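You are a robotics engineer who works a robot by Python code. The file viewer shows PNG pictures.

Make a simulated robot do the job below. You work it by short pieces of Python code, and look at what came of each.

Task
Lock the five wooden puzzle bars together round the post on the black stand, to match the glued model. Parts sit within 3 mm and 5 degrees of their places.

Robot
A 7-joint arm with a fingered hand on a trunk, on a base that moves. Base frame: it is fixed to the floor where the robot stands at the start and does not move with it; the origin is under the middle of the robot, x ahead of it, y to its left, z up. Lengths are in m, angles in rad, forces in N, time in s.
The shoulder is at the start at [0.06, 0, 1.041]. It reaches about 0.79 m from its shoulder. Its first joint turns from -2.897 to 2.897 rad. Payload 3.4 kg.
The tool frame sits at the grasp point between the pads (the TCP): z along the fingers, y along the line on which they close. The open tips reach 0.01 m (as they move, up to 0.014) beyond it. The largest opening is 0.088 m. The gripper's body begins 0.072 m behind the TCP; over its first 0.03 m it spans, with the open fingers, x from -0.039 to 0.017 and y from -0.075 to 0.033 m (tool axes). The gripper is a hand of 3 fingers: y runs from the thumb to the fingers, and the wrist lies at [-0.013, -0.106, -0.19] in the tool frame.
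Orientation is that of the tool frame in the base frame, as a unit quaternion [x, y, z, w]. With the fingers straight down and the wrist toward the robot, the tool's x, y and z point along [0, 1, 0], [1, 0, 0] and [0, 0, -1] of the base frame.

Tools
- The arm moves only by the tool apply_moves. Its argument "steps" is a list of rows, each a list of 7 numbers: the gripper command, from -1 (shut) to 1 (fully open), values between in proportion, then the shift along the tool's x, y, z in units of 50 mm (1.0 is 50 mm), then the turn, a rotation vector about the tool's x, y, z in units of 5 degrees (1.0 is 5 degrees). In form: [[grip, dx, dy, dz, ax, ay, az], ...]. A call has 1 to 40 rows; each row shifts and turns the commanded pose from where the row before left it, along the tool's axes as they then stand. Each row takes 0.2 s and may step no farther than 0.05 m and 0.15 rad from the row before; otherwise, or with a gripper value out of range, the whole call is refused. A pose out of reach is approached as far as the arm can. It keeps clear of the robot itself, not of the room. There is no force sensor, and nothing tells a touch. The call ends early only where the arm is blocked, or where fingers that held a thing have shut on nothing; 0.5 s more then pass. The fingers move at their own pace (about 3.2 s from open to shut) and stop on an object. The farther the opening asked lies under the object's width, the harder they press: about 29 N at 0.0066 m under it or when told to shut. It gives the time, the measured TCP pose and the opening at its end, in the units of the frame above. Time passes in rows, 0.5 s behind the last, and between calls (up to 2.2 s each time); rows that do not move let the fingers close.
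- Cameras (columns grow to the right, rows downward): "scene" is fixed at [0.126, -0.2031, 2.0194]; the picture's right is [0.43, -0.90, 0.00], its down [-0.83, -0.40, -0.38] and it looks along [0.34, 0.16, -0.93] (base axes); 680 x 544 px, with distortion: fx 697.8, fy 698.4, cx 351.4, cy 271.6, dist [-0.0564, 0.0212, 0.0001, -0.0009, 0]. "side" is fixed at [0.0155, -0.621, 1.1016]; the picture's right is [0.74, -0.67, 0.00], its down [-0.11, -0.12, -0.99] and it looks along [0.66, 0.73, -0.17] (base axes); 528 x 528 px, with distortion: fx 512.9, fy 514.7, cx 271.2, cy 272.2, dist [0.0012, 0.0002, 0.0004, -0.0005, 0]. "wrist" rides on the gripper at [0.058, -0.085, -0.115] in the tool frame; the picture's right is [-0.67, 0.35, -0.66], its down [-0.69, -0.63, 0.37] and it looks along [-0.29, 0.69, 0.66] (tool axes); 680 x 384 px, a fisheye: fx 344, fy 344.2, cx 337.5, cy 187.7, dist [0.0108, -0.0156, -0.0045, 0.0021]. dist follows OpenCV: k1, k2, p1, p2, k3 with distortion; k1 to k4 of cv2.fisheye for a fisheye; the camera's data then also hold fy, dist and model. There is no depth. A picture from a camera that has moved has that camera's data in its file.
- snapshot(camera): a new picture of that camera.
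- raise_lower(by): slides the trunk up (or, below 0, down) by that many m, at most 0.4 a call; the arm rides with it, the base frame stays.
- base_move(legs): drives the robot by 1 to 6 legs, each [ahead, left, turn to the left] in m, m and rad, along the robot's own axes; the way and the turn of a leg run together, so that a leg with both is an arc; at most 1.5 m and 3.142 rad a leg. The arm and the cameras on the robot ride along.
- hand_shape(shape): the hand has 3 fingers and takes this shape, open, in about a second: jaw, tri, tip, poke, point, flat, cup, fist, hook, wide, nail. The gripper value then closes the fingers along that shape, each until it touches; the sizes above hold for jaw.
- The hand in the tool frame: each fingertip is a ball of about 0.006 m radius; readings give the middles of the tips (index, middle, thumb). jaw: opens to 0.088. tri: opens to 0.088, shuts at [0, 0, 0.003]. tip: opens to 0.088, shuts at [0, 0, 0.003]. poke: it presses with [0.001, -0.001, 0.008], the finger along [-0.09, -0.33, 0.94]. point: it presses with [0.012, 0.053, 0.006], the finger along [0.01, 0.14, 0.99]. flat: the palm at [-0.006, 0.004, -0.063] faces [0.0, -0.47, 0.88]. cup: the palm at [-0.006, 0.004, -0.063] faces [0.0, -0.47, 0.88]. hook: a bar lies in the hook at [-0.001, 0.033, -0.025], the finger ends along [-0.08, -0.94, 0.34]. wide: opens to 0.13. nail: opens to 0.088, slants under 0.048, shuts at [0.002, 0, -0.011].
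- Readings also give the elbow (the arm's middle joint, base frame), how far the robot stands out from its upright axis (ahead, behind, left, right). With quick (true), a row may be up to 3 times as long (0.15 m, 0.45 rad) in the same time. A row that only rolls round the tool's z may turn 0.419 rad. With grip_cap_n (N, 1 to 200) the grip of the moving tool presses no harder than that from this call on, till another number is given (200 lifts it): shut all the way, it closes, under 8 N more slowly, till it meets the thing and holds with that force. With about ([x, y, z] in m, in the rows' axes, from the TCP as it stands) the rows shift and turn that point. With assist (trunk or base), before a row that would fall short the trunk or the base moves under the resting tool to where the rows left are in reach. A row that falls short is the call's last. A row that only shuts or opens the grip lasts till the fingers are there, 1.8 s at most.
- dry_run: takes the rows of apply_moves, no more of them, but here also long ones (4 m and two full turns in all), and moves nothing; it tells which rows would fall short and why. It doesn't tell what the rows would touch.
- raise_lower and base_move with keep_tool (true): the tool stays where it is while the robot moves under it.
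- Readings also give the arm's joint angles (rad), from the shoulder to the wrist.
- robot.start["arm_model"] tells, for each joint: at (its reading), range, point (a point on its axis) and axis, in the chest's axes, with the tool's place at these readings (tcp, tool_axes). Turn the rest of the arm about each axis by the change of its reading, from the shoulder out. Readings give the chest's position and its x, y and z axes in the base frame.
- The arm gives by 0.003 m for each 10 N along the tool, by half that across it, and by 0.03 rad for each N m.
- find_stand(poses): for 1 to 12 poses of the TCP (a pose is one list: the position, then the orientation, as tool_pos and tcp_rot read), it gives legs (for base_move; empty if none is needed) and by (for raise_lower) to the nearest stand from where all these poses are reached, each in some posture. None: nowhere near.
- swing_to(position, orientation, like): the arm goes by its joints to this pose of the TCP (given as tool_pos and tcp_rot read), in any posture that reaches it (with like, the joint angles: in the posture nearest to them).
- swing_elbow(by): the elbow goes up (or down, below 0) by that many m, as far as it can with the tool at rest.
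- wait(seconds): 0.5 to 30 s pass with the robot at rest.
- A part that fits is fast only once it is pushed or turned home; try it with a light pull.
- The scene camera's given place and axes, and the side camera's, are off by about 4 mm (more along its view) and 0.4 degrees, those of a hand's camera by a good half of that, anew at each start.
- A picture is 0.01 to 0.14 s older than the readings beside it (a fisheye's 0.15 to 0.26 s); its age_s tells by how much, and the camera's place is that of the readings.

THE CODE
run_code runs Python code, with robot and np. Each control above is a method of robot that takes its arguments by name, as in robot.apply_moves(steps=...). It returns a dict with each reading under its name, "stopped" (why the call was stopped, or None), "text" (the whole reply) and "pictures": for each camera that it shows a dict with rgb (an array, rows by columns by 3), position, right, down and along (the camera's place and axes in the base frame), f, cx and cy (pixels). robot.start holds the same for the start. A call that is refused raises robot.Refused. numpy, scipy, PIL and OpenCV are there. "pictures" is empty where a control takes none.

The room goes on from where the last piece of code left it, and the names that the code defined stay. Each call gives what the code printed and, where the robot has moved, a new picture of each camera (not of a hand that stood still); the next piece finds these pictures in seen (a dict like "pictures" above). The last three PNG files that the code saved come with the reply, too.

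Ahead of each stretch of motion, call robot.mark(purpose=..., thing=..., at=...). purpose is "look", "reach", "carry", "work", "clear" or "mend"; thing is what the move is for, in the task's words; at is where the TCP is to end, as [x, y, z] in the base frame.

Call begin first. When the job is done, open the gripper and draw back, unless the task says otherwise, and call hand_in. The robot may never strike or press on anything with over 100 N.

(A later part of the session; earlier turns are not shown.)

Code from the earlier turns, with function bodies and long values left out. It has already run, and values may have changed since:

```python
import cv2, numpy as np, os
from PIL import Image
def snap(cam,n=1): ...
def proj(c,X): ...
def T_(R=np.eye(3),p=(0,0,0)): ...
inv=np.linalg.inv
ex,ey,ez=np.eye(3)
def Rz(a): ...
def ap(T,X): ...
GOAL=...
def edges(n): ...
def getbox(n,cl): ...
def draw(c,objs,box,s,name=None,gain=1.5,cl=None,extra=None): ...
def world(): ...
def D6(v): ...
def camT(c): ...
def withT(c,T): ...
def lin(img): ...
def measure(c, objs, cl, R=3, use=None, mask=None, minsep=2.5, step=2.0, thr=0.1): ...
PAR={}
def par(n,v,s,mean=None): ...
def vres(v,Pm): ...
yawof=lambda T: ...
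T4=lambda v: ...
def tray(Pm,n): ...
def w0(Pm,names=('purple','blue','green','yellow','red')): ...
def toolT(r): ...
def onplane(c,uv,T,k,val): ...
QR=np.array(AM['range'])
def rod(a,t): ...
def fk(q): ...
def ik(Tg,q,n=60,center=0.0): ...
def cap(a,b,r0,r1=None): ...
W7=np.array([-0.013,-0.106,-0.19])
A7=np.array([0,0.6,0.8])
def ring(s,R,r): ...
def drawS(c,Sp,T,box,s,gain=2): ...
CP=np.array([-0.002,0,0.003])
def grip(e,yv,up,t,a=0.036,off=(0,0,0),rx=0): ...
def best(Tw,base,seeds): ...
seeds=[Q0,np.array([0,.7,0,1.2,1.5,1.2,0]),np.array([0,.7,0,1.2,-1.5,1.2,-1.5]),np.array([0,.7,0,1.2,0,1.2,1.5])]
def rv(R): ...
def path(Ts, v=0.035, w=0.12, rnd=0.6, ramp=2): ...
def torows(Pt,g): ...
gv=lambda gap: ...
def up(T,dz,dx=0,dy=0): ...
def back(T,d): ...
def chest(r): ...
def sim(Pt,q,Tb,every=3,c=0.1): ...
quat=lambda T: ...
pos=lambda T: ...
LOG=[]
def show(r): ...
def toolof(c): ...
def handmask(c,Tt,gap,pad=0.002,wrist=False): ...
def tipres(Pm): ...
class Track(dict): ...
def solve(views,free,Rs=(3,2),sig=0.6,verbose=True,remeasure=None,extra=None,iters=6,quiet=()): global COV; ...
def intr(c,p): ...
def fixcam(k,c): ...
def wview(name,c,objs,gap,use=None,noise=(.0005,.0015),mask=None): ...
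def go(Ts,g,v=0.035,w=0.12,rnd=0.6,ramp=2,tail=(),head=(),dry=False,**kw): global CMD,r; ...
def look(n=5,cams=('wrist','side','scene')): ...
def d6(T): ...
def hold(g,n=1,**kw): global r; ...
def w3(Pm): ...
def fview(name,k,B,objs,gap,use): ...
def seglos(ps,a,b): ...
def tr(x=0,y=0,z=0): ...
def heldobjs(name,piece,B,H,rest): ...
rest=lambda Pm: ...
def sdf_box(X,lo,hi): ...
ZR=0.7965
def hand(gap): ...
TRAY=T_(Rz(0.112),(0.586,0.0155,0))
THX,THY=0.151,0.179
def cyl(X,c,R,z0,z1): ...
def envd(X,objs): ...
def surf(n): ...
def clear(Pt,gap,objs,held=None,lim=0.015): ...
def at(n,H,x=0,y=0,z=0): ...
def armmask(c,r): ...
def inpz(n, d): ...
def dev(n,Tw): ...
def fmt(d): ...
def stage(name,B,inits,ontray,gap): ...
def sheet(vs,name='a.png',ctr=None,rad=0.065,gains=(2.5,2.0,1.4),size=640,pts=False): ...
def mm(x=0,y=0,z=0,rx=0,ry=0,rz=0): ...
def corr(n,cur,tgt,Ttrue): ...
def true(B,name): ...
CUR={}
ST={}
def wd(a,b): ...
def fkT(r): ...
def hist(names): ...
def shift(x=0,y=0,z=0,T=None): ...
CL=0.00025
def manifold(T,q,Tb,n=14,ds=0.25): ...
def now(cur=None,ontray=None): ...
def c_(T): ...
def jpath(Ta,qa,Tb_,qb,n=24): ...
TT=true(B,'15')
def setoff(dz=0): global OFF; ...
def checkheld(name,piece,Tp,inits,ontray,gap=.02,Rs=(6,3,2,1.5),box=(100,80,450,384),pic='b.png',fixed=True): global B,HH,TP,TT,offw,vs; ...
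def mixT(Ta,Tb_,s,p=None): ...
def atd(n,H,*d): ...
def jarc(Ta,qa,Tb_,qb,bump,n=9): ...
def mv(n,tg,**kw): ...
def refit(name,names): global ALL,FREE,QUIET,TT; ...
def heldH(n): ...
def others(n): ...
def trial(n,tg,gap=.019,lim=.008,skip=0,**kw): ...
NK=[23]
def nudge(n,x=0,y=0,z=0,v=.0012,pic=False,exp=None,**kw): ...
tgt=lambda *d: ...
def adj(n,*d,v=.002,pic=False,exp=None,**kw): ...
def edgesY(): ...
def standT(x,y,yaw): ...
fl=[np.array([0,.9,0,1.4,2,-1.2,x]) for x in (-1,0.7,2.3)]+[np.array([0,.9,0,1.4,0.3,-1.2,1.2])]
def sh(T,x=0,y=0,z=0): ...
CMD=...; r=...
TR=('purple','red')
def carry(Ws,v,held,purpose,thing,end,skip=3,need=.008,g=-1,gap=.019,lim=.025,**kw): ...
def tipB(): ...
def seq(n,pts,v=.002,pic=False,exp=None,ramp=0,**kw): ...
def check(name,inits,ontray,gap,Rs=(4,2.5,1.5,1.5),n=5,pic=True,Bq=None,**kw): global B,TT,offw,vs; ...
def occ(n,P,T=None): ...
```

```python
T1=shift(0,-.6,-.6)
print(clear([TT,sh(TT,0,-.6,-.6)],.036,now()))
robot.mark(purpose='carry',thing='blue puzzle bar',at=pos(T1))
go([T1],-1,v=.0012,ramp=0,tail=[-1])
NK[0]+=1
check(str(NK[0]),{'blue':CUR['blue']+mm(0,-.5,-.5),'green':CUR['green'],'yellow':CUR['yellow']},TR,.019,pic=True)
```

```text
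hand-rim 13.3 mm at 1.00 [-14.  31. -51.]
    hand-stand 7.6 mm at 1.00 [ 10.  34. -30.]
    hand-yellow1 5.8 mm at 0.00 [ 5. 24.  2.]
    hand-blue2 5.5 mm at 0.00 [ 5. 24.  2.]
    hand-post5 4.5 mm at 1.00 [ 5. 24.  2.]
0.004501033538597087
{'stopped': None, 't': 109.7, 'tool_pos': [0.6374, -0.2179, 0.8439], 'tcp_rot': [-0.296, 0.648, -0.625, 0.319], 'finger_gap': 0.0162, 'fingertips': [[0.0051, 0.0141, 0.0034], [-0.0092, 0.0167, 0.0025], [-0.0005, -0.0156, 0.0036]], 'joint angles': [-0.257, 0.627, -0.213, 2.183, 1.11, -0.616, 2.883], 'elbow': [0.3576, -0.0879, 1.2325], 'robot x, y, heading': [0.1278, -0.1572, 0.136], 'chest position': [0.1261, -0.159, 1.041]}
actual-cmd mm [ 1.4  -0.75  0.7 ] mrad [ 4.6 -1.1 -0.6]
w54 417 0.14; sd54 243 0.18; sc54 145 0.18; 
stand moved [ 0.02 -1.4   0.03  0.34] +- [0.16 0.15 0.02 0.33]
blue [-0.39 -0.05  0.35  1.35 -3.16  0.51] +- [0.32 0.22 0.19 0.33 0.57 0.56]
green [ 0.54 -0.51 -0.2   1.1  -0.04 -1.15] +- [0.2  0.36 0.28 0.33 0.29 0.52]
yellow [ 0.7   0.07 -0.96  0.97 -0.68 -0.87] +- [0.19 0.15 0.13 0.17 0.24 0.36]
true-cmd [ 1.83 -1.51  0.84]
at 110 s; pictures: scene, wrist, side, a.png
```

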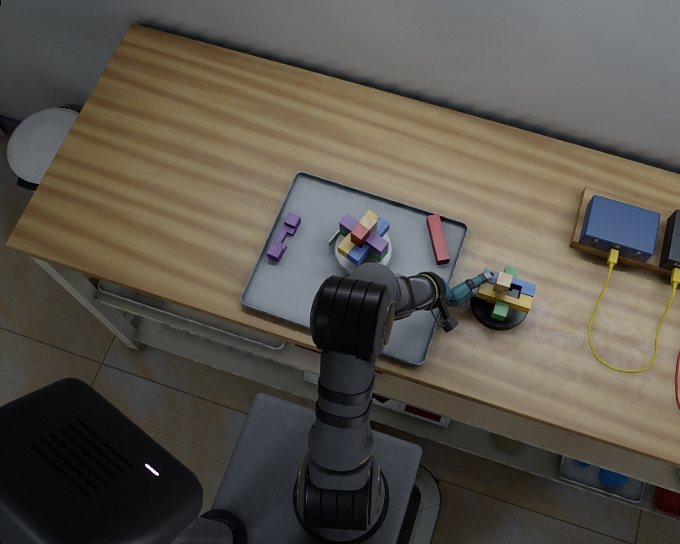

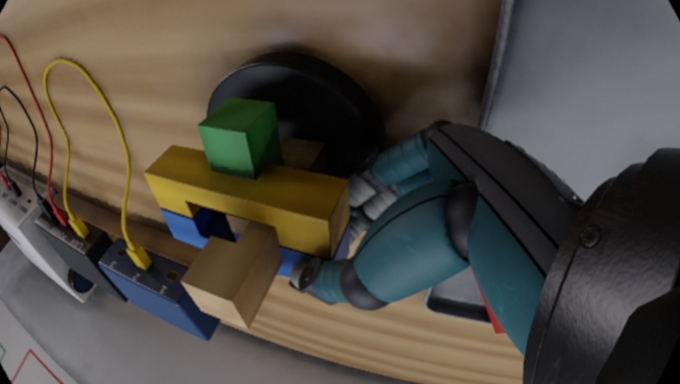

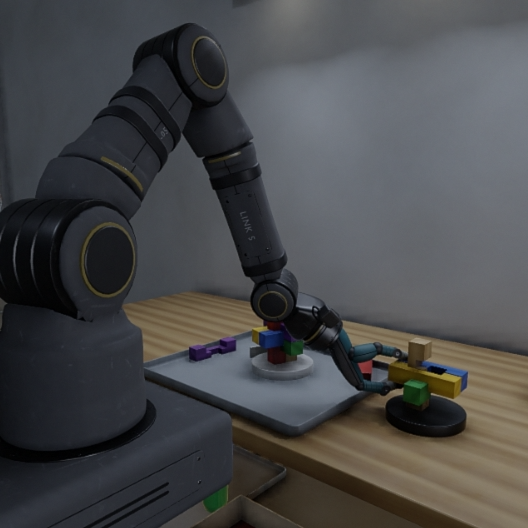

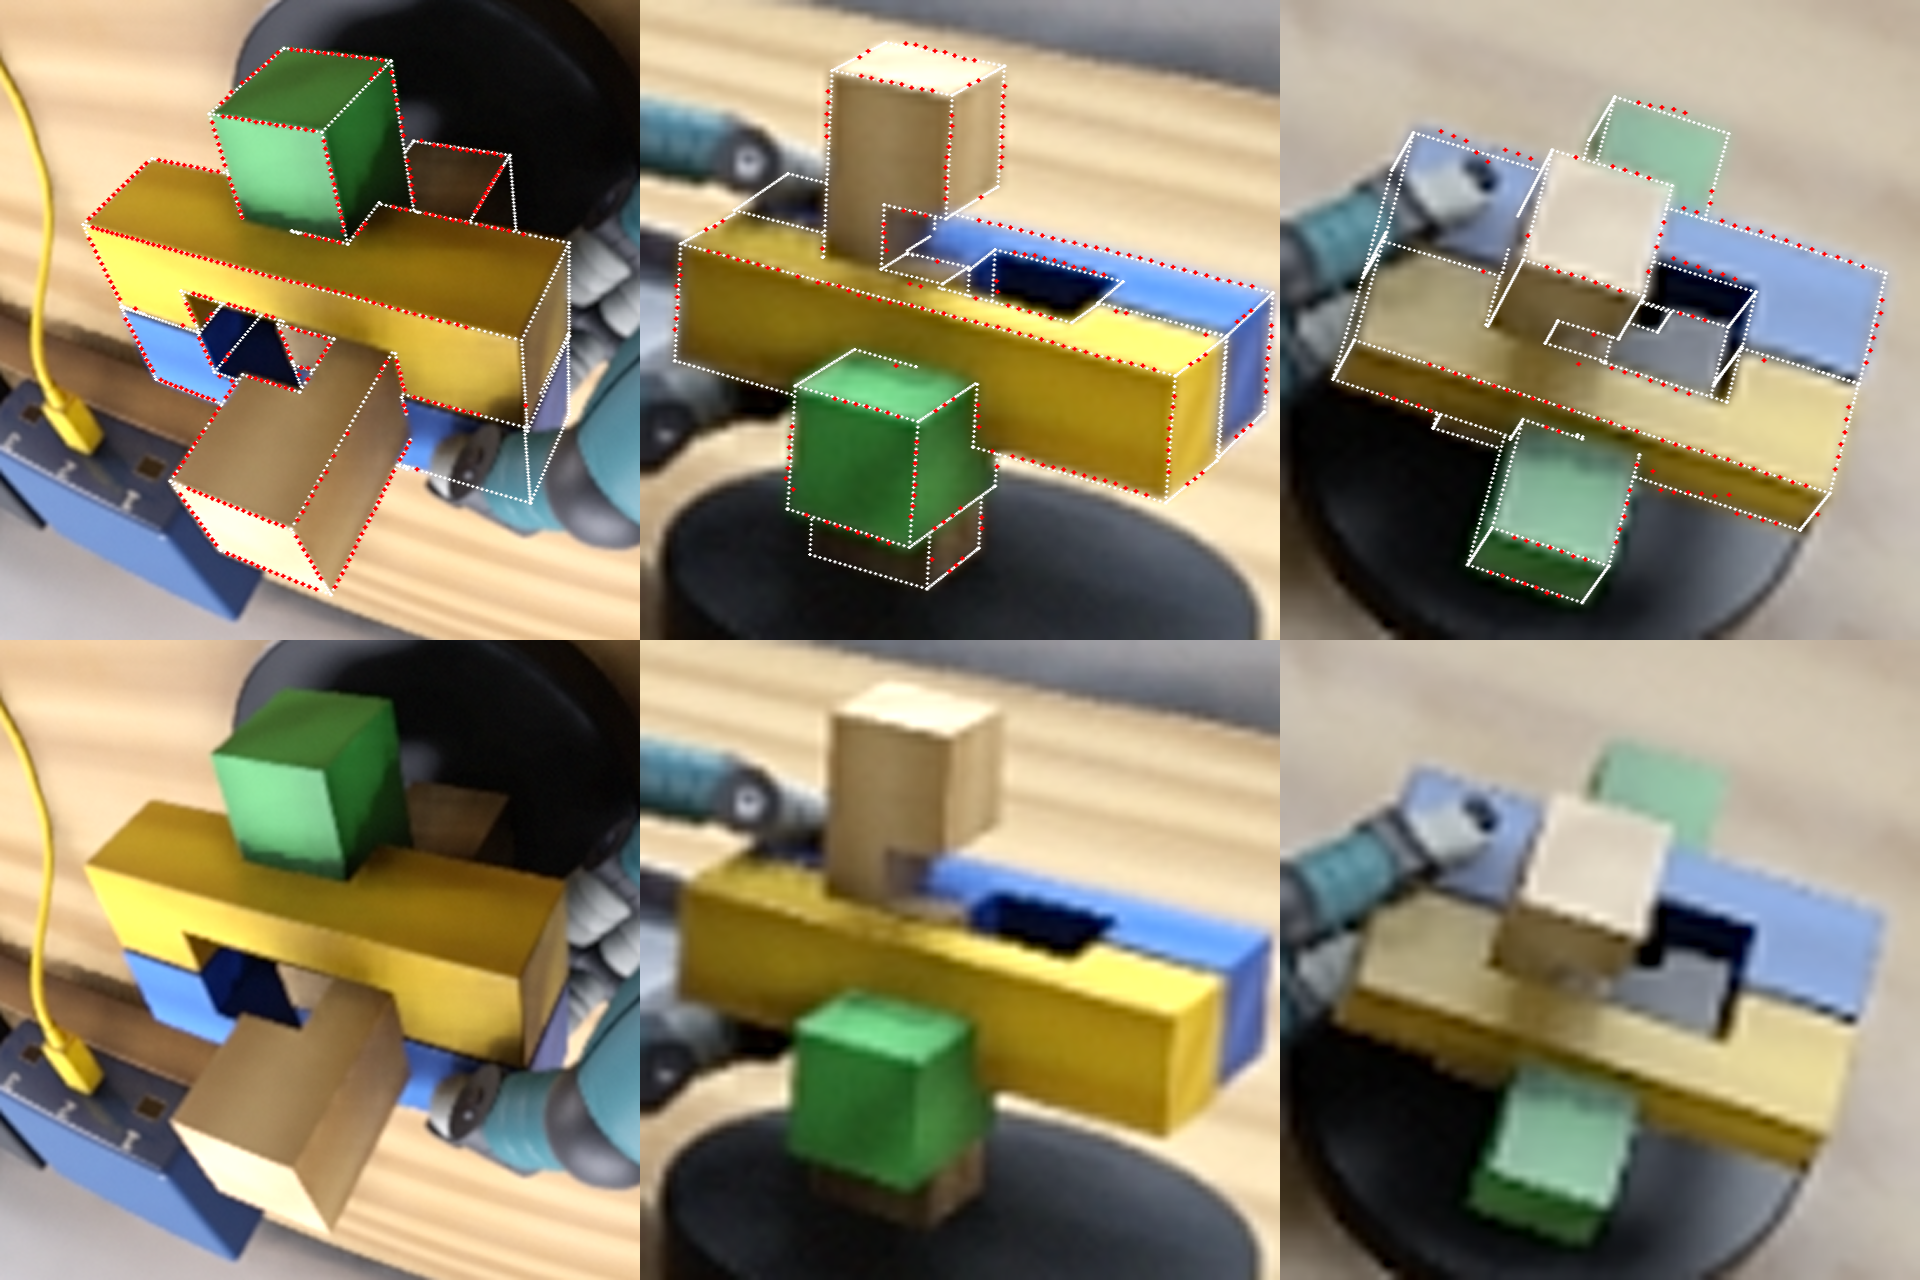

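```python
robot.mark(purpose='clear',thing='blue puzzle bar',at=pos(CMD))
hold(-1,1,grip_cap_n=3)
hold(gv(.035),1)
NK[0]+=1
check(str(NK[0]),{'blue':mm(0,0,-.5,1,-1,0),'green':CUR['green'],'yellow':CUR['yellow']},TR,.035,pic=True)
```

```text
{'stopped': None, 't': 110.6, 'tool_pos': [0.6373, -0.2184, 0.8448], 'tcp_rot': [-0.295, 0.648, -0.626, 0.318], 'finger_gap': 0.0173, 'fingertips': [[0.0052, 0.0166, 0.0038], [-0.0086, 0.0171, 0.0036], [-0.0005, -0.0156, 0.0036]], 'joint angles': [-0.257, 0.627, -0.213, 2.183, 1.11, -0.614, 2.883], 'elbow': [0.3576, -0.0879, 1.2325], 'robot x, y, heading': [0.1278, -0.1572, 0.136], 'chest position': [0.1261, -0.159, 1.041]}
{'stopped': None, 't': 111.9, 'tool_pos': [0.6373, -0.2183, 0.8449], 'tcp_rot': [-0.295, 0.649, -0.625, 0.318], 'finger_gap': 0.0364, 'fingertips': [[0.0053, 0.0238, 0.0025], [-0.0099, 0.0244, 0.0032], [-0.0003, -0.025, 0.0019]], 'joint angles': [-0.257, 0.627, -0.213, 2.183, 1.11, -0.616, 2.883], 'elbow': [0.3576, -0.0879, 1.2325], 'robot x, y, heading': [0.1278, -0.1572, 0.136], 'chest position': [0.1261, -0.159, 1.041]}
actual-cmd mm [ 0.8  -0.38  1.14] mrad [ 3.7 -0.5 -2.6]
w55 419 0.15; sd55 246 0.13; sc55 139 0.12; 
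stand moved [-0.02 -1.37  0.04  0.28] +- [0.17 0.15 0.02 0.34]
blue [ 0.73 -0.69 -0.53  1.92 -0.02 -1.99] +- [0.36 0.21 0.2  0.34 0.71 0.65]
green [ 0.49 -0.65 -0.33  1.02  0.09 -1.22] +- [0.21 0.37 0.29 0.34 0.29 0.54]
yellow [ 0.68 -0.01 -1.06  0.93 -0.42 -0.98] +- [0.19 0.15 0.13 0.17 0.23 0.37]
true-cmd [ 1.94 -1.9   0.61]
at 112 s; pictures: scene, wrist, side, a.png
```

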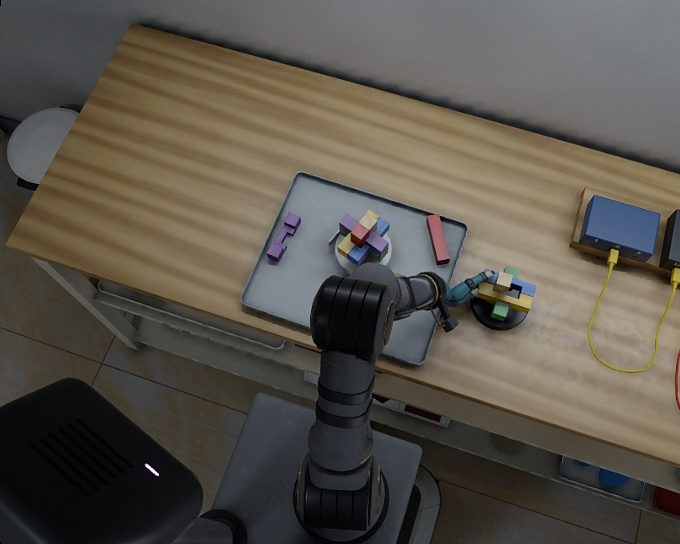

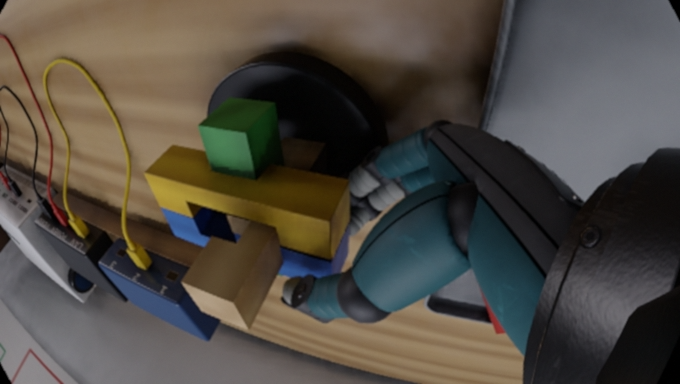

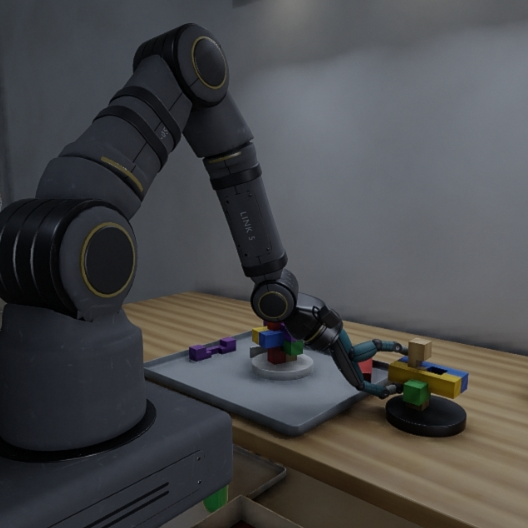

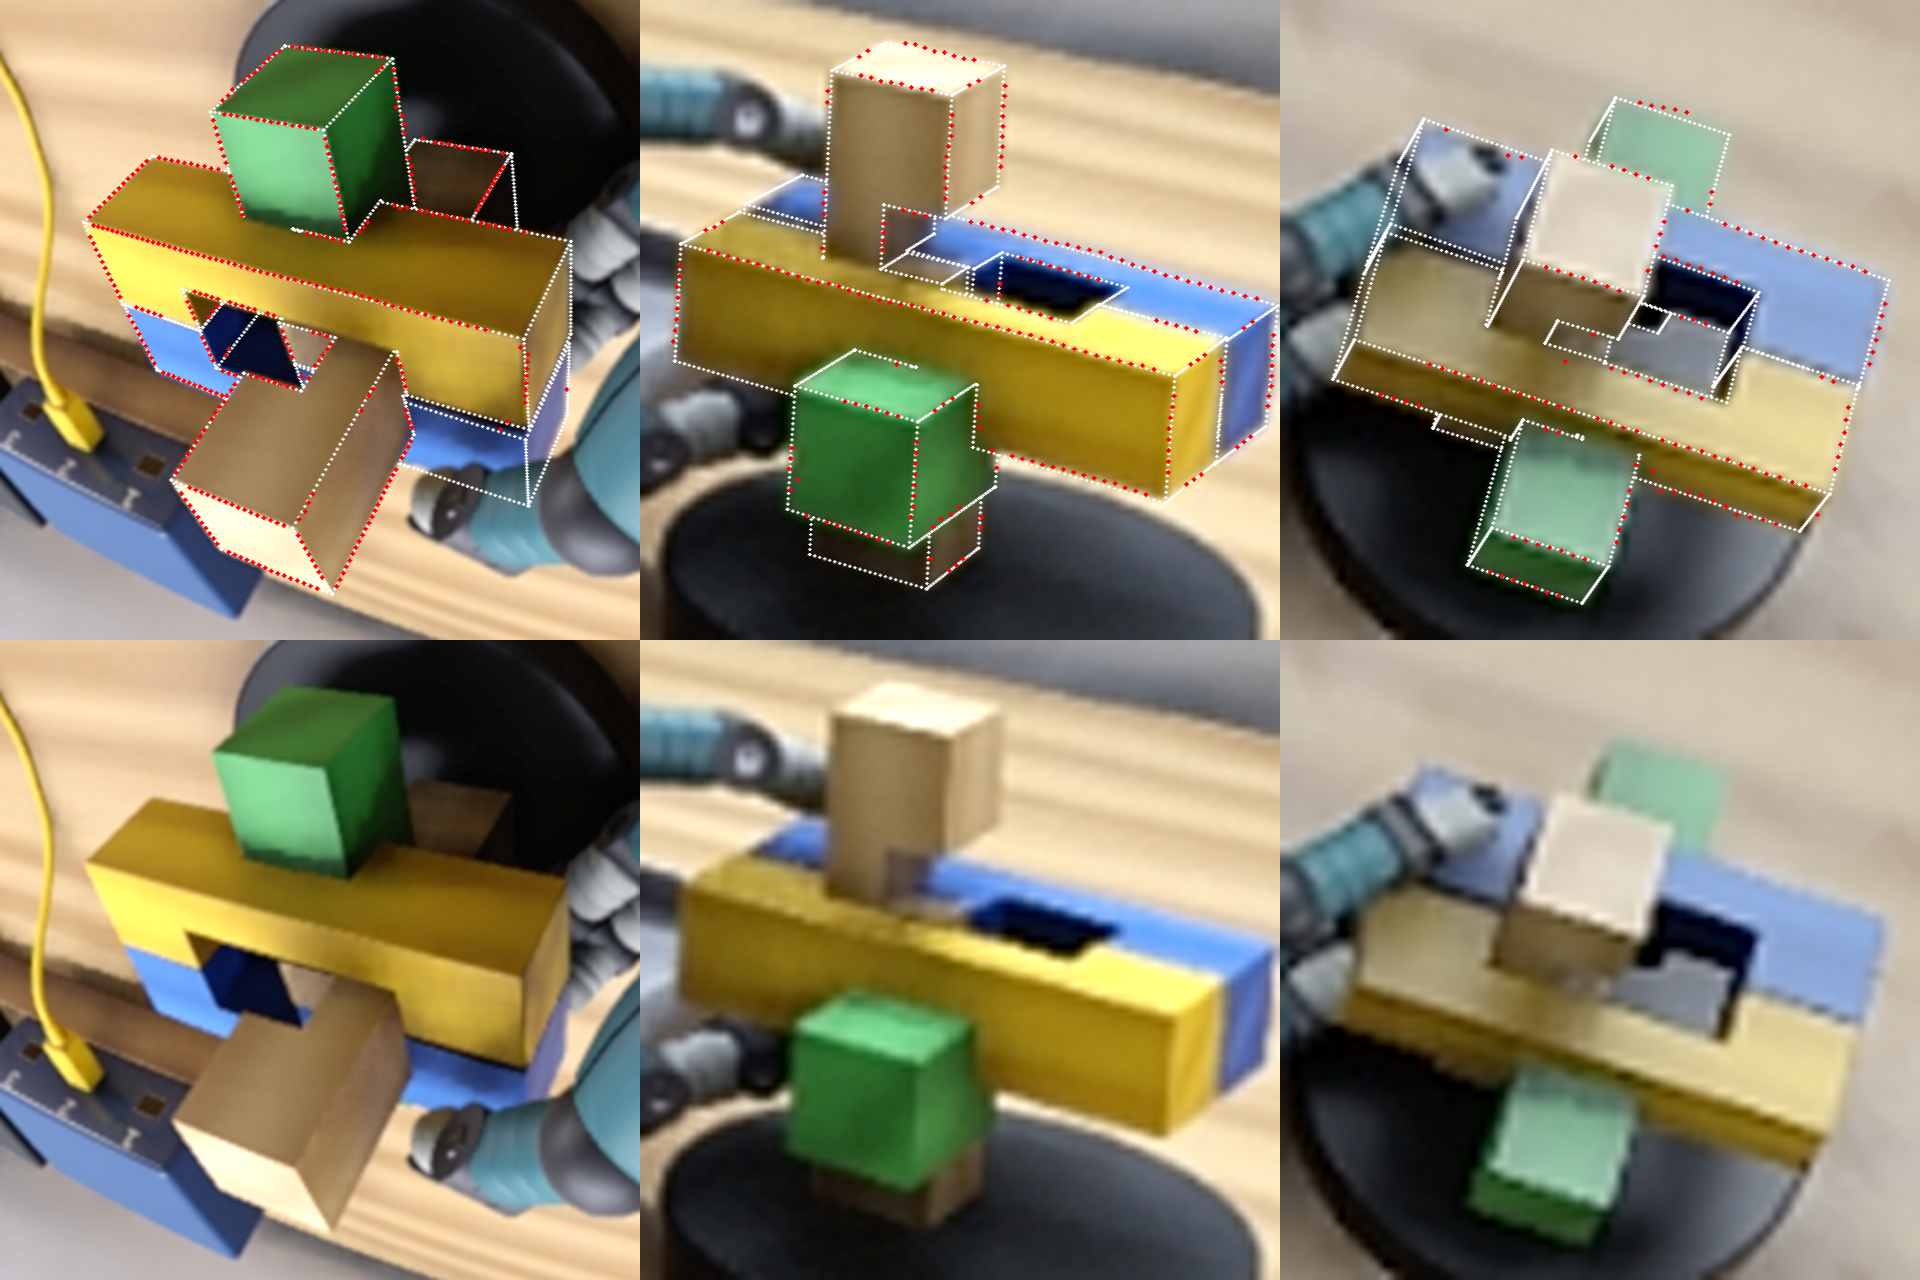

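```python
print(np.round(QR,2).T); print(len(seeds),len(fl)); print(np.round(np.array(fl),2)); print(np.round(TRAY,3),THX,THY,ZR,W7,A7)
q0=np.array(r['joint angles']); BASE=(0.1261,-0.159,0.1345,1.041)
PT=tray(PAR,'purple'); PG=T4(PAR['PZ'])@GOAL['purple']
rng=np.random.default_rng(1)
def allsol(Tw,base=None,n=24):
    base=BASE if base is None else base
    Tg=inv(T_(Rz(base[2]),(base[0],base[1],base[3])))@Tw; out={}
    for q5 in (-2.4,-1.2,0,1.2,2.4):
      for q6 in (-1,1):
        for q7 in (-1.8,1.8):
            q,e=ik(Tg,np.array([0,.6,0,1.6,q5,q6,q7],float),45,.3)
            if e<1e-3:
                m=np.minimum(q-QR[:,0],QR[:,1]-q).min(); k=(q[5]>0,q[4]>0,q[6]>0)
                if m>out.get(k,(-1,))[0]: out[k]=(m,q)
    return sorted(out.values(),key=lambda x:-x[0])
def rep(nm,T,gap,objs,n=3):
    print(nm); 
    for m,q in allsol(T)[:n]: print('     %.2f'%m,np.round(q,2))
    clear([T,T],gap,objs,lim=.008)
ob=[o for o in now() if not (o[0]=='purple' and np.allclose(o[1],PT))]
for e in (-1,1):
  for s in (-1,1):
    for t in (20,50):
        rep('place e%d y%d t%d'%(e,s,t),PG@grip(e,s*ey,-ez,t,a=.037,off=(0,0,-.002)),.034,ob,2)
```

```text
[[-2.86 -1.47 -2.57  0.03 -2.86 -2.01 -3.  ]
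 [ 2.86  2.06  2.57  2.57  2.86  2.01  3.  ]]
4 4
[[ 0.   0.9  0.   1.4  2.  -1.2 -1. ]
 [ 0.   0.9  0.   1.4  2.  -1.2  0.7]
 [ 0.   0.9  0.   1.4  2.  -1.2  2.3]
 [ 0.   0.9  0.   1.4  0.3 -1.2  1.2]]
[[ 0.994 -0.112  0.     0.586]
 [ 0.112  0.994  0.     0.016]
 [ 0.     0.     1.     0.   ]
 [ 0.     0.     0.     1.   ]] 0.151 0.179 0.7965 [-0.013 -0.106 -0.19 ] [0.  0.6 0.8]
place e-1 y-1 t20
     0.71 [-0.21  1.07 -0.61  1.07 -0.18  1.29  1.34]
     0.69 [-0.41  1.29 -1.12  1.07  0.35  1.31  1.09]
    hand-blue2 2.9 mm at 0.00 [-9. 23.  3.]
place e-1 y-1 t50
    hand-green0 7.9 mm at 1.00 [ 5. 23.  2.]
    hand-blue2 6.5 mm at 0.00 [-9. 23.  3.]
place e-1 y1 t20
    hand-blue2 1.6 mm at 1.00 [ 5. 23.  2.]
place e-1 y1 t50
    hand-blue2 5.3 mm at 0.00 [ 5. 23.  2.]
place e1 y-1 t20
     0.37 [-0.96  0.96 -1.31  2.2  -2.16 -0.32 -2.35]
     0.37 [-0.51  0.47 -0.76  2.2   2.12 -0.34 -0.64]
    hand-yellow1 4.1 mm at 0.00 [ 5. 23.  2.]
place e1 y-1 t50
     0.09 [-0.27  0.47 -0.51  2.48 -2.58  0.71 -1.96]
     0.09 [ 0.88  0.5   0.6   2.48  0.64 -0.97  0.68]
    hand-yellow1 7.8 mm at 1.00 [ 5. 23.  2.]
place e1 y1 t20
     0.79 [ 1.45  1.    1.07  1.67 -0.14  1.   -2.21]
     0.65 [ 0.27  0.72 -0.53  1.67 -2.08 -1.36  0.19]
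    hand-yellow1 3.4 mm at 1.00 [-9. 23.  3.]
place e1 y1 t50
     0.60 [ 0.52  0.65 -0.33  1.96 -1.76 -1.29 -0.52]
     0.55 [ 1.9   1.51  1.39  1.96 -0.61  0.75 -2.36]
    hand-yellow1 6.9 mm at 0.00 [-9. 23.  3.]
at 112 s; pictures: none, as the robot has not moved
```

```python
def rep(nm,T,gap,objs,n=3,base=None):
    S=allsol(T,base); print(nm,' | '.join('%.2f %s'%(m,np.round(q,1).tolist()) for m,q in S[:n]))
    if S: clear([T,T],gap,objs,lim=.008)
for t in (25,30,35): rep('place A t%d'%t,PG@grip(-1,-ey,-ez,t,a=.037,off=(0,0,-.002)),.034,ob,4)
for t in (30,40): rep('place D t%d'%t,PG@grip(1,ey,-ez,t,a=.037,off=(0,0,-.002)),.034,ob,4)
for t in (35,45,55):
    for s in (-1,1): rep('pick near y%d t%d'%(s,t),PT@grip(-1,s*ey,ez,t,off=(0,0,.002)),.034,ob,4)
for t in (20,35):
    for s in (-1,1): rep('pick far y%d t%d'%(s,t),PT@grip(1,s*ey,ez,t,off=(0,0,.002)),.034,ob,4)
```

```text
place A t25 0.59 [-0.2, 1.1, -0.6, 0.9, -0.2, 1.4, 1.3] | 0.58 [-0.3, 1.3, -1.1, 0.9, 0.3, 1.4, 1.1] | 0.46 [-0.4, 1.6, -1.6, 0.9, -2.3, -1.5, -2.2] | 0.37 [0.3, 1.1, 0.5, 0.9, 2.1, -1.6, -1.6]
    hand-blue2 3.5 mm at 0.00 [-9. 23.  3.]
place A t30 0.45 [-0.2, 1.3, -0.8, 0.7, 0.1, 1.6, 1.1] | 0.45 [-0.1, 1.3, -0.6, 0.7, -0.2, 1.6, 1.2] | 0.34 [-0.3, 1.6, -1.6, 0.7, -2.3, -1.7, -2.2] | 0.27 [0.3, 1.2, 0.4, 0.7, 2.1, -1.7, -1.7]
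    hand-blue2 4.1 mm at 0.00 [-9. 23.  3.]
place A t35 0.26 [-0.1, 1.4, -0.8, 0.4, 0.1, 1.7, 1.1] | 0.26 [-0.0, 1.4, -0.6, 0.4, -0.2, 1.8, 1.1] | 0.18 [-0.1, 1.6, -1.7, 0.4, -2.3, -1.8, -2.2] | 0.14 [0.2, 1.4, 0.4, 0.4, 2.0, -1.9, -1.8]
    hand-blue2 4.7 mm at 0.00 [-9. 23.  3.]
place D t30 0.77 [1.6, 1.1, 1.2, 1.8, -0.3, 0.9, -2.2] | 0.75 [0.4, 0.6, -0.4, 1.8, -2.0, -1.3, -0.0] | 0.75 [0.5, 0.6, -0.2, 1.8, -2.1, -1.2, 0.0] | 0.53 [1.5, 1.0, 1.0, 1.8, 0.0, 0.9, -2.5]
    hand-yellow1 4.5 mm at 1.00 [-9. 23.  3.]
place D t40 0.67 [0.4, 0.6, -0.4, 1.9, -1.9, -1.3, -0.3] | 0.67 [1.8, 1.3, 1.4, 1.9, -0.5, 0.8, -2.3] | 0.42 [1.8, 1.6, 1.5, 1.9, 2.2, -1.0, 1.1] | 0.34 [1.7, 1.0, 1.1, 1.9, 0.0, 0.7, -2.7]
    hand-yellow1 5.6 mm at 0.00 [-9. 23.  3.]
pick near y-1 t35 0.56 [-0.7, 1.0, 0.4, 1.4, 2.0, -1.5, 0.3] | 0.49 [-1.7, 1.5, -1.3, 1.4, 0.6, 1.2, 2.5] | 0.35 [-1.7, 1.7, -1.4, 1.4, -2.3, -1.3, -0.8] | 0.15 [-0.6, 1.1, 0.5, 1.4, -1.2, 1.5, -2.8]
    hand-table 6.7 mm at 0.00 [-9. 23.  3.]
    hand-floor 3.7 mm at 0.00 [-9. 23.  3.]
    hand-rim -2.6 mm at 0.00 [  0. -23.   2.]
pick near y1 t35 0.41 [-1.0, 0.7, -0.5, 2.2, -0.6, -0.6, -0.2] | 0.41 [0.2, 0.8, 0.8, 2.2, 0.2, -0.4, -1.6] | 0.36 [0.6, 1.4, 1.2, 2.2, -2.5, 0.7, 0.5] | 0.30 [-1.7, 1.4, -1.3, 2.2, 2.6, 1.1, -2.5]
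    hand-table 7.5 mm at 1.00 [ 5. 23.  2.]
    hand-floor 4.5 mm at 1.00 [ 5. 23.  2.]
    hand-rim -6.0 mm at 0.00 [ 6. 24. -0.]
pick near y-1 t45 0.65 [-0.9, 1.0, 0.1, 1.4, 2.1, -1.4, 0.4] | 0.37 [-1.8, 1.7, -1.3, 1.4, 0.6, 1.2, 2.6] | 0.32 [-0.7, 1.1, 0.3, 1.4, -1.2, 1.5, -2.7] | 0.28 [-1.8, 1.8, -1.4, 1.4, -2.4, -1.2, -0.6]
    hand-table 5.8 mm at 0.00 [-9. 23.  3.]
    hand-floor 2.8 mm at 0.00 [-9. 23.  3.]
    hand-rim -2.5 mm at 0.00 [  0. -23.   2.]
pick near y1 t45 0.34 [-1.1, 0.7, -0.5, 2.2, -0.2, -0.7, -0.6] | 0.34 [0.1, 0.8, 0.7, 2.2, 0.1, -0.7, -1.7] | 0.06 [0.6, 1.4, 1.2, 2.2, -2.8, 0.8, 0.6] | 0.05 [-1.9, 1.6, -1.2, 2.2, 2.8, 1.1, -2.5]
    hand-table 6.5 mm at 0.00 [ 5. 23.  2.]
    hand-floor 3.5 mm at 0.00 [ 5. 23.  2.]
    hand-rim -7.3 mm at 0.00 [ 6. 25. -2.]
pick near y-1 t55 0.58 [-0.9, 1.1, 0.2, 1.4, 2.0, -1.4, 0.6] | 0.48 [-0.9, 1.1, 0.2, 1.4, -1.2, 1.4, -2.5] | 0.21 [-1.8, 1.8, -1.4, 1.4, -2.4, -1.2, -0.4] | 0.21 [-1.8, 1.8, -1.4, 1.4, 0.6, 1.1, 2.8]
    hand-table 5.0 mm at 1.00 [-9. 23.  3.]
    hand-floor 2.0 mm at 1.00 [-9. 23.  3.]
    hand-rim -2.4 mm at 1.00 [  0. -23.   2.]
pick near y1 t55 0.32 [-1.1, 0.8, -0.4, 2.3, 0.0, -0.9, -0.8]
    hand-table 5.5 mm at 0.00 [ 5. 23.  2.]
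    hand-floor 2.5 mm at 0.00 [ 5. 23.  2.]
    hand-rim -8.3 mm at 0.00 [ 7. 27. -5.]
pick far y-1 t20 
pick far y1 t20 0.83 [-0.1, 1.2, 0.3, 0.9, 0.5, 1.2, -1.3] | 0.64 [-0.5, 1.3, -0.5, 0.9, -1.9, -1.4, 1.6] | 0.59 [0.2, 1.5, 1.1, 0.9, -0.4, 1.1, -1.0] | 0.39 [0.2, 1.7, 1.5, 0.9, 2.2, -1.2, 2.3]
    hand-floor 5.3 mm at 1.00 [-9. 23.  3.]
    hand-rim -1.4 mm at 1.00 [-11.  29.  -3.]
pick far y-1 t35 
pick far y1 t35
at 112 s; pictures: none, as the robot has not moved
```

```python
Bq=look(2); ims=[]
Bq['scene']=snap('scene',6); Bq['side']=snap('side',6)
for k in ('scene','side'):
    c=fixcam(k,Bq[k])(PAR); q=proj(c,PT[:3,3])[0]; h=45
    box=(int(q[0]-h),int(q[1]-h),int(q[0]+h),int(q[1]+h))
    E=np.vstack([ap(TRAY,np.array([[x,THY,ZR] for x in np.linspace(-.1,.07,8)]))])
    ims.append(draw(c,[('purple',PT)],box,10,None,1.5,extra=E))
Image.fromarray(np.hstack(ims)).save('a.png')
print(list(ST.keys()))
print([ (i,np.round(L['tool_pos'],3).tolist()) for i,L in enumerate(LOG) if 'wrist' in L.get('pictures',{}) and L['tool_pos'][1]>-.17])
```

```text
actual-cmd mm [ 0.8  -0.38  1.14] mrad [ 3.7 -0.5 -2.6]
['6', '7', '5', '2', '3', '7b', '8', '9', '10', '11', '12', '13', '14', '15', '16', '17', '18', '19', '20', '21', '22', '23', '24', '25', '26', '27', '28', '29', '30', '31', '32', '33', '34', '35', '36', '37', '38', '39', '40', '41', '42', '43', '44', '45', '46', '47', '48', '49', '50', '51', '52', '53', '54', '55']
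[]
at 112 s; pictures: a.png
```

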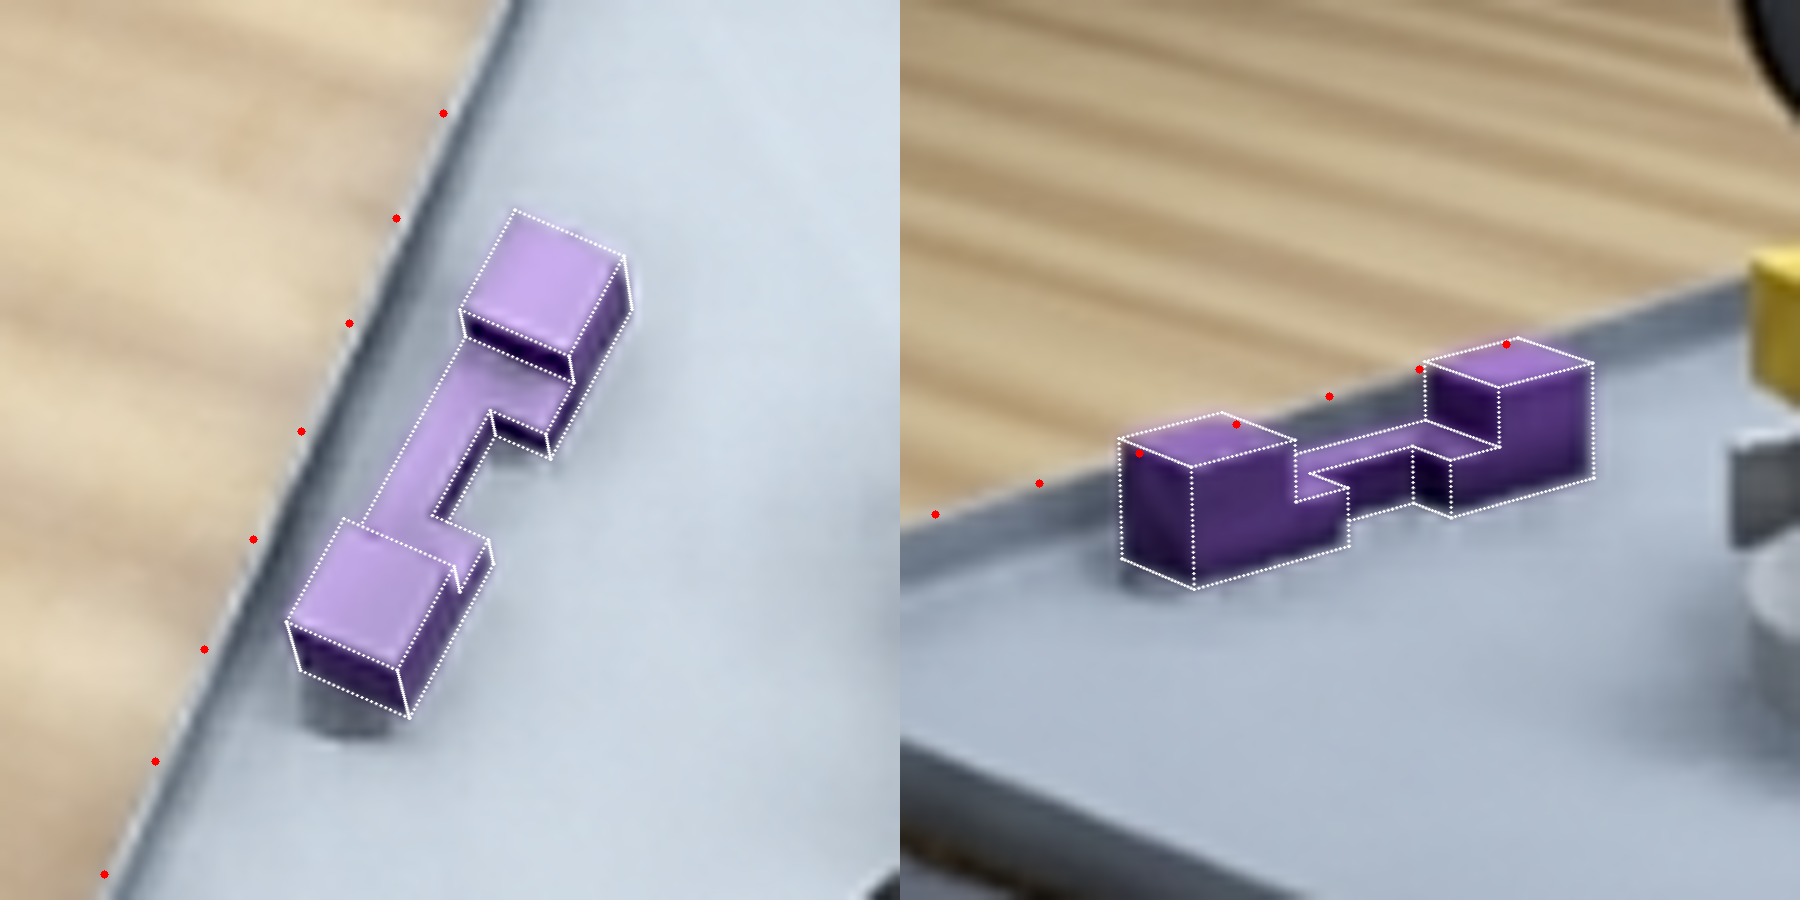

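```python
import time,itertools
Cb=chest(r)
def sol(T,q,n=40):
    q,e=ik(inv(Cb)@T,np.array(q,float),n,.3); return q,(np.minimum(q-QR[:,0],QR[:,1]-q).min() if e<1e-3 else -e)
def cl1(T,gap,objs):
    Sp=hand(gap); D=envd(ap(T,Sp[:,:3]),objs); k=min(D,key=lambda k:(D[k]-Sp[:,3]).min() if k not in('floor','table') else 1); return (D[k]-Sp[:,3]).min(),k
GP2=grip(-1,-ey,-ez,25,a=.037,off=(0,0,-.002))
qpl,m=sol(PG@GP2,[.3,1.1,.5,.9,2.1,-1.6,-1.6]); print(qpl.round(2),m)
res=[]; t0=time.time()
for nm,G1 in (('far45',grip(-1,-ey,ez,45,a=-.035,off=(0,0,.002))),('near50',grip(-1,-ey,ez,50,a=.036,off=(0,0,.002)))):
    qp,mp=sol(PT@G1,[-.9,1,.1,1.4,2.1,-1.4,.4]); print(nm,qp.round(2),mp); clear([PT@G1]*2,.034,now(),lim=.012)
    for x,y in [(.49,.09),(.52,.11),(.48,.0),(.51,-.05),(.50,-.11),(.55,-.11),(.59,-.11),(.62,-.10),(.57,.125)]:
        for yaw in (-1.2,-.8,-.4,0,.4,.8,1.2):
            PS=standT(x,y,yaw); q1,m1=sol(PS@G1,[0,1.2,.4,1.,2.1,-1.7,-1.2])
            if m1<.1: continue
            q2,m2=sol(PS@GP2,[0,.8,.2,2.,1.5,-1.3,.5])
            if m2<.1: continue
            c1=cl1(PS@G1,.04,ob); c2=cl1(PS@GP2,.04,ob)
            L=sum(np.linalg.norm(a-b) for a,b in ((qp,q1),(q1,q2),(q2,qpl)))
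            print(nm,x,y,yaw,'m %.2f %.2f L %.1f'%(m1,m2,L),q1.round(1),q2.round(1),'%.0f %s %.0f %s'%(c1[0]*1e3,c1[1],c2[0]*1e3,c2[1]))
print(time.time()-t0)
```

```text
[ 0.36  1.14  0.54  0.92  2.01 -1.67 -1.54] 0.3395839066823727
far45 [-0.68  1.17  0.29  1.19  1.9  -1.43  0.27] 0.5778723844202214
    hand-table 5.8 mm at 0.00 [-9. 23.  3.]
    hand-floor 2.8 mm at 0.00 [-9. 23.  3.]
    hand-rim 2.9 mm at 0.00 [  0. -24.  -1.]
    hand-purple3 5.2 mm at 0.00 [  0. -23.   2.]
far45 0.48 0.0 -0.8 m 0.15 0.21 L 6.7 [ 0.5  1.5  1.2  1.3  2.5 -1.9 -0.2] [-0.6  0.9  0.2  1.6  2.4 -1.8  1. ] -12 purple9 60 rim
far45 0.51 -0.05 0 m 0.10 0.15 L 7.9 [ 0.1  1.2  0.6  1.2  2.4 -1.9 -1. ] [-0.6  0.6  0.2  2.4  1.6 -1.4  1.1] -15 red10 57 blue8
far45 0.5 -0.11 -1.2 m 0.20 0.20 L 7.0 [ 1.   1.5  1.2  1.5  2.5 -1.8 -0.1] [-0.3  0.9  0.3  1.7  2.4 -1.8  1.1] -9 blue2 41 red10
far45 0.5 -0.11 -0.8 m 0.10 0.41 L 7.1 [ 0.7  1.4  1.   1.3  2.5 -1.9 -0.5] [-0.4  0.8  0.2  2.   2.2 -1.6  1. ] 11 rim 61 rim
far45 0.5 -0.11 -0.4 m 0.11 0.26 L 7.6 [ 0.4  1.2  0.8  1.3  2.4 -1.9 -0.8] [-0.5  0.6  0.2  2.3  1.9 -1.4  1.1] 12 rim 62 rim
far45 0.59 -0.11 1.2 m 0.71 0.17 L 10.7 [-0.1  0.9  0.4  1.8  1.7 -1.3 -1.6] [ 0.6  0.6  0.1  2.4 -0.9 -1.1  1.4] -9 purple9 39 yellow1
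far45 0.62 -0.1 0.4 m 0.14 0.10 L 9.5 [-0.1  1.4  0.4  0.7  2.1 -1.9 -1.7] [-0.1  0.6  0.1  2.5  0.6 -1.2  1.2] -8 red3 38 purple9
far45 0.62 -0.1 1.2 m 0.69 0.26 L 10.8 [-0.1  1.   0.4  1.6  1.7 -1.3 -1.7] [ 0.6  0.6  0.1  2.3 -0.9 -1.   1.4] -23 purple9 38 yellow1
far45 0.57 0.125 1.2 m 0.28 0.19 L 9.9 [-0.6  1.4  0.4  0.7  2.  -1.7 -1.8] [-0.1  0.6  0.3  2.4  0.1 -1.1  1.1] 22 mstand 15 purple9
near50 [-0.83  1.07  0.24  1.44  1.96 -1.44  0.54] 0.5669488477918323
    hand-table 5.3 mm at 0.00 [-9. 23.  3.]
    hand-floor 2.3 mm at 0.00 [-9. 23.  3.]
    hand-rim -2.4 mm at 0.00 [  0. -23.   2.]
    hand-purple3 5.2 mm at 0.00 [ 5. 23.  2.]
near50 0.52 0.11 0.8 m 0.10 0.12 L 9.1 [-0.6  1.1  0.4  0.9  2.2 -1.9 -1.5] [-0.6  0.6  0.3  2.4  0.9 -1.3  1.1] 46 yellow7 41 yellow7
near50 0.5 -0.11 -1.2 m 0.14 0.20 L 7.2 [ 1.   1.3  1.3  1.6  2.5 -1.9  0. ] [-0.3  0.9  0.3  1.7  2.4 -1.8  1.1] 33 post4 41 red10
near50 0.59 -0.11 1.2 m 0.70 0.17 L 11.2 [ 0.1  0.6  0.5  1.9  1.8 -1.3 -1.7] [ 0.6  0.6  0.1  2.4 -0.9 -1.1  1.4] 35 red10 39 yellow1
near50 0.62 -0.1 0.4 m 0.17 0.10 L 9.6 [-0.   1.1  0.4  1.   2.2 -1.8 -1.6] [-0.1  0.6  0.1  2.5  0.6 -1.2  1.2] 26 purple9 38 purple9
near50 0.62 -0.1 1.2 m 0.69 0.26 L 11.2 [ 0.   0.7  0.5  1.7  1.8 -1.3 -1.7] [ 0.6  0.6  0.1  2.3 -0.9 -1.   1.4] 19 red10 38 yellow1
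near50 0.57 0.125 1.2 m 0.31 0.19 L 10.0 [-0.6  1.1  0.4  1.   2.  -1.7 -1.8] [-0.1  0.6  0.3  2.4  0.1 -1.1  1.1] 44 purple9 15 purple9
1.598639965057373
at 112 s; pictures: none, as the robot has not moved
```

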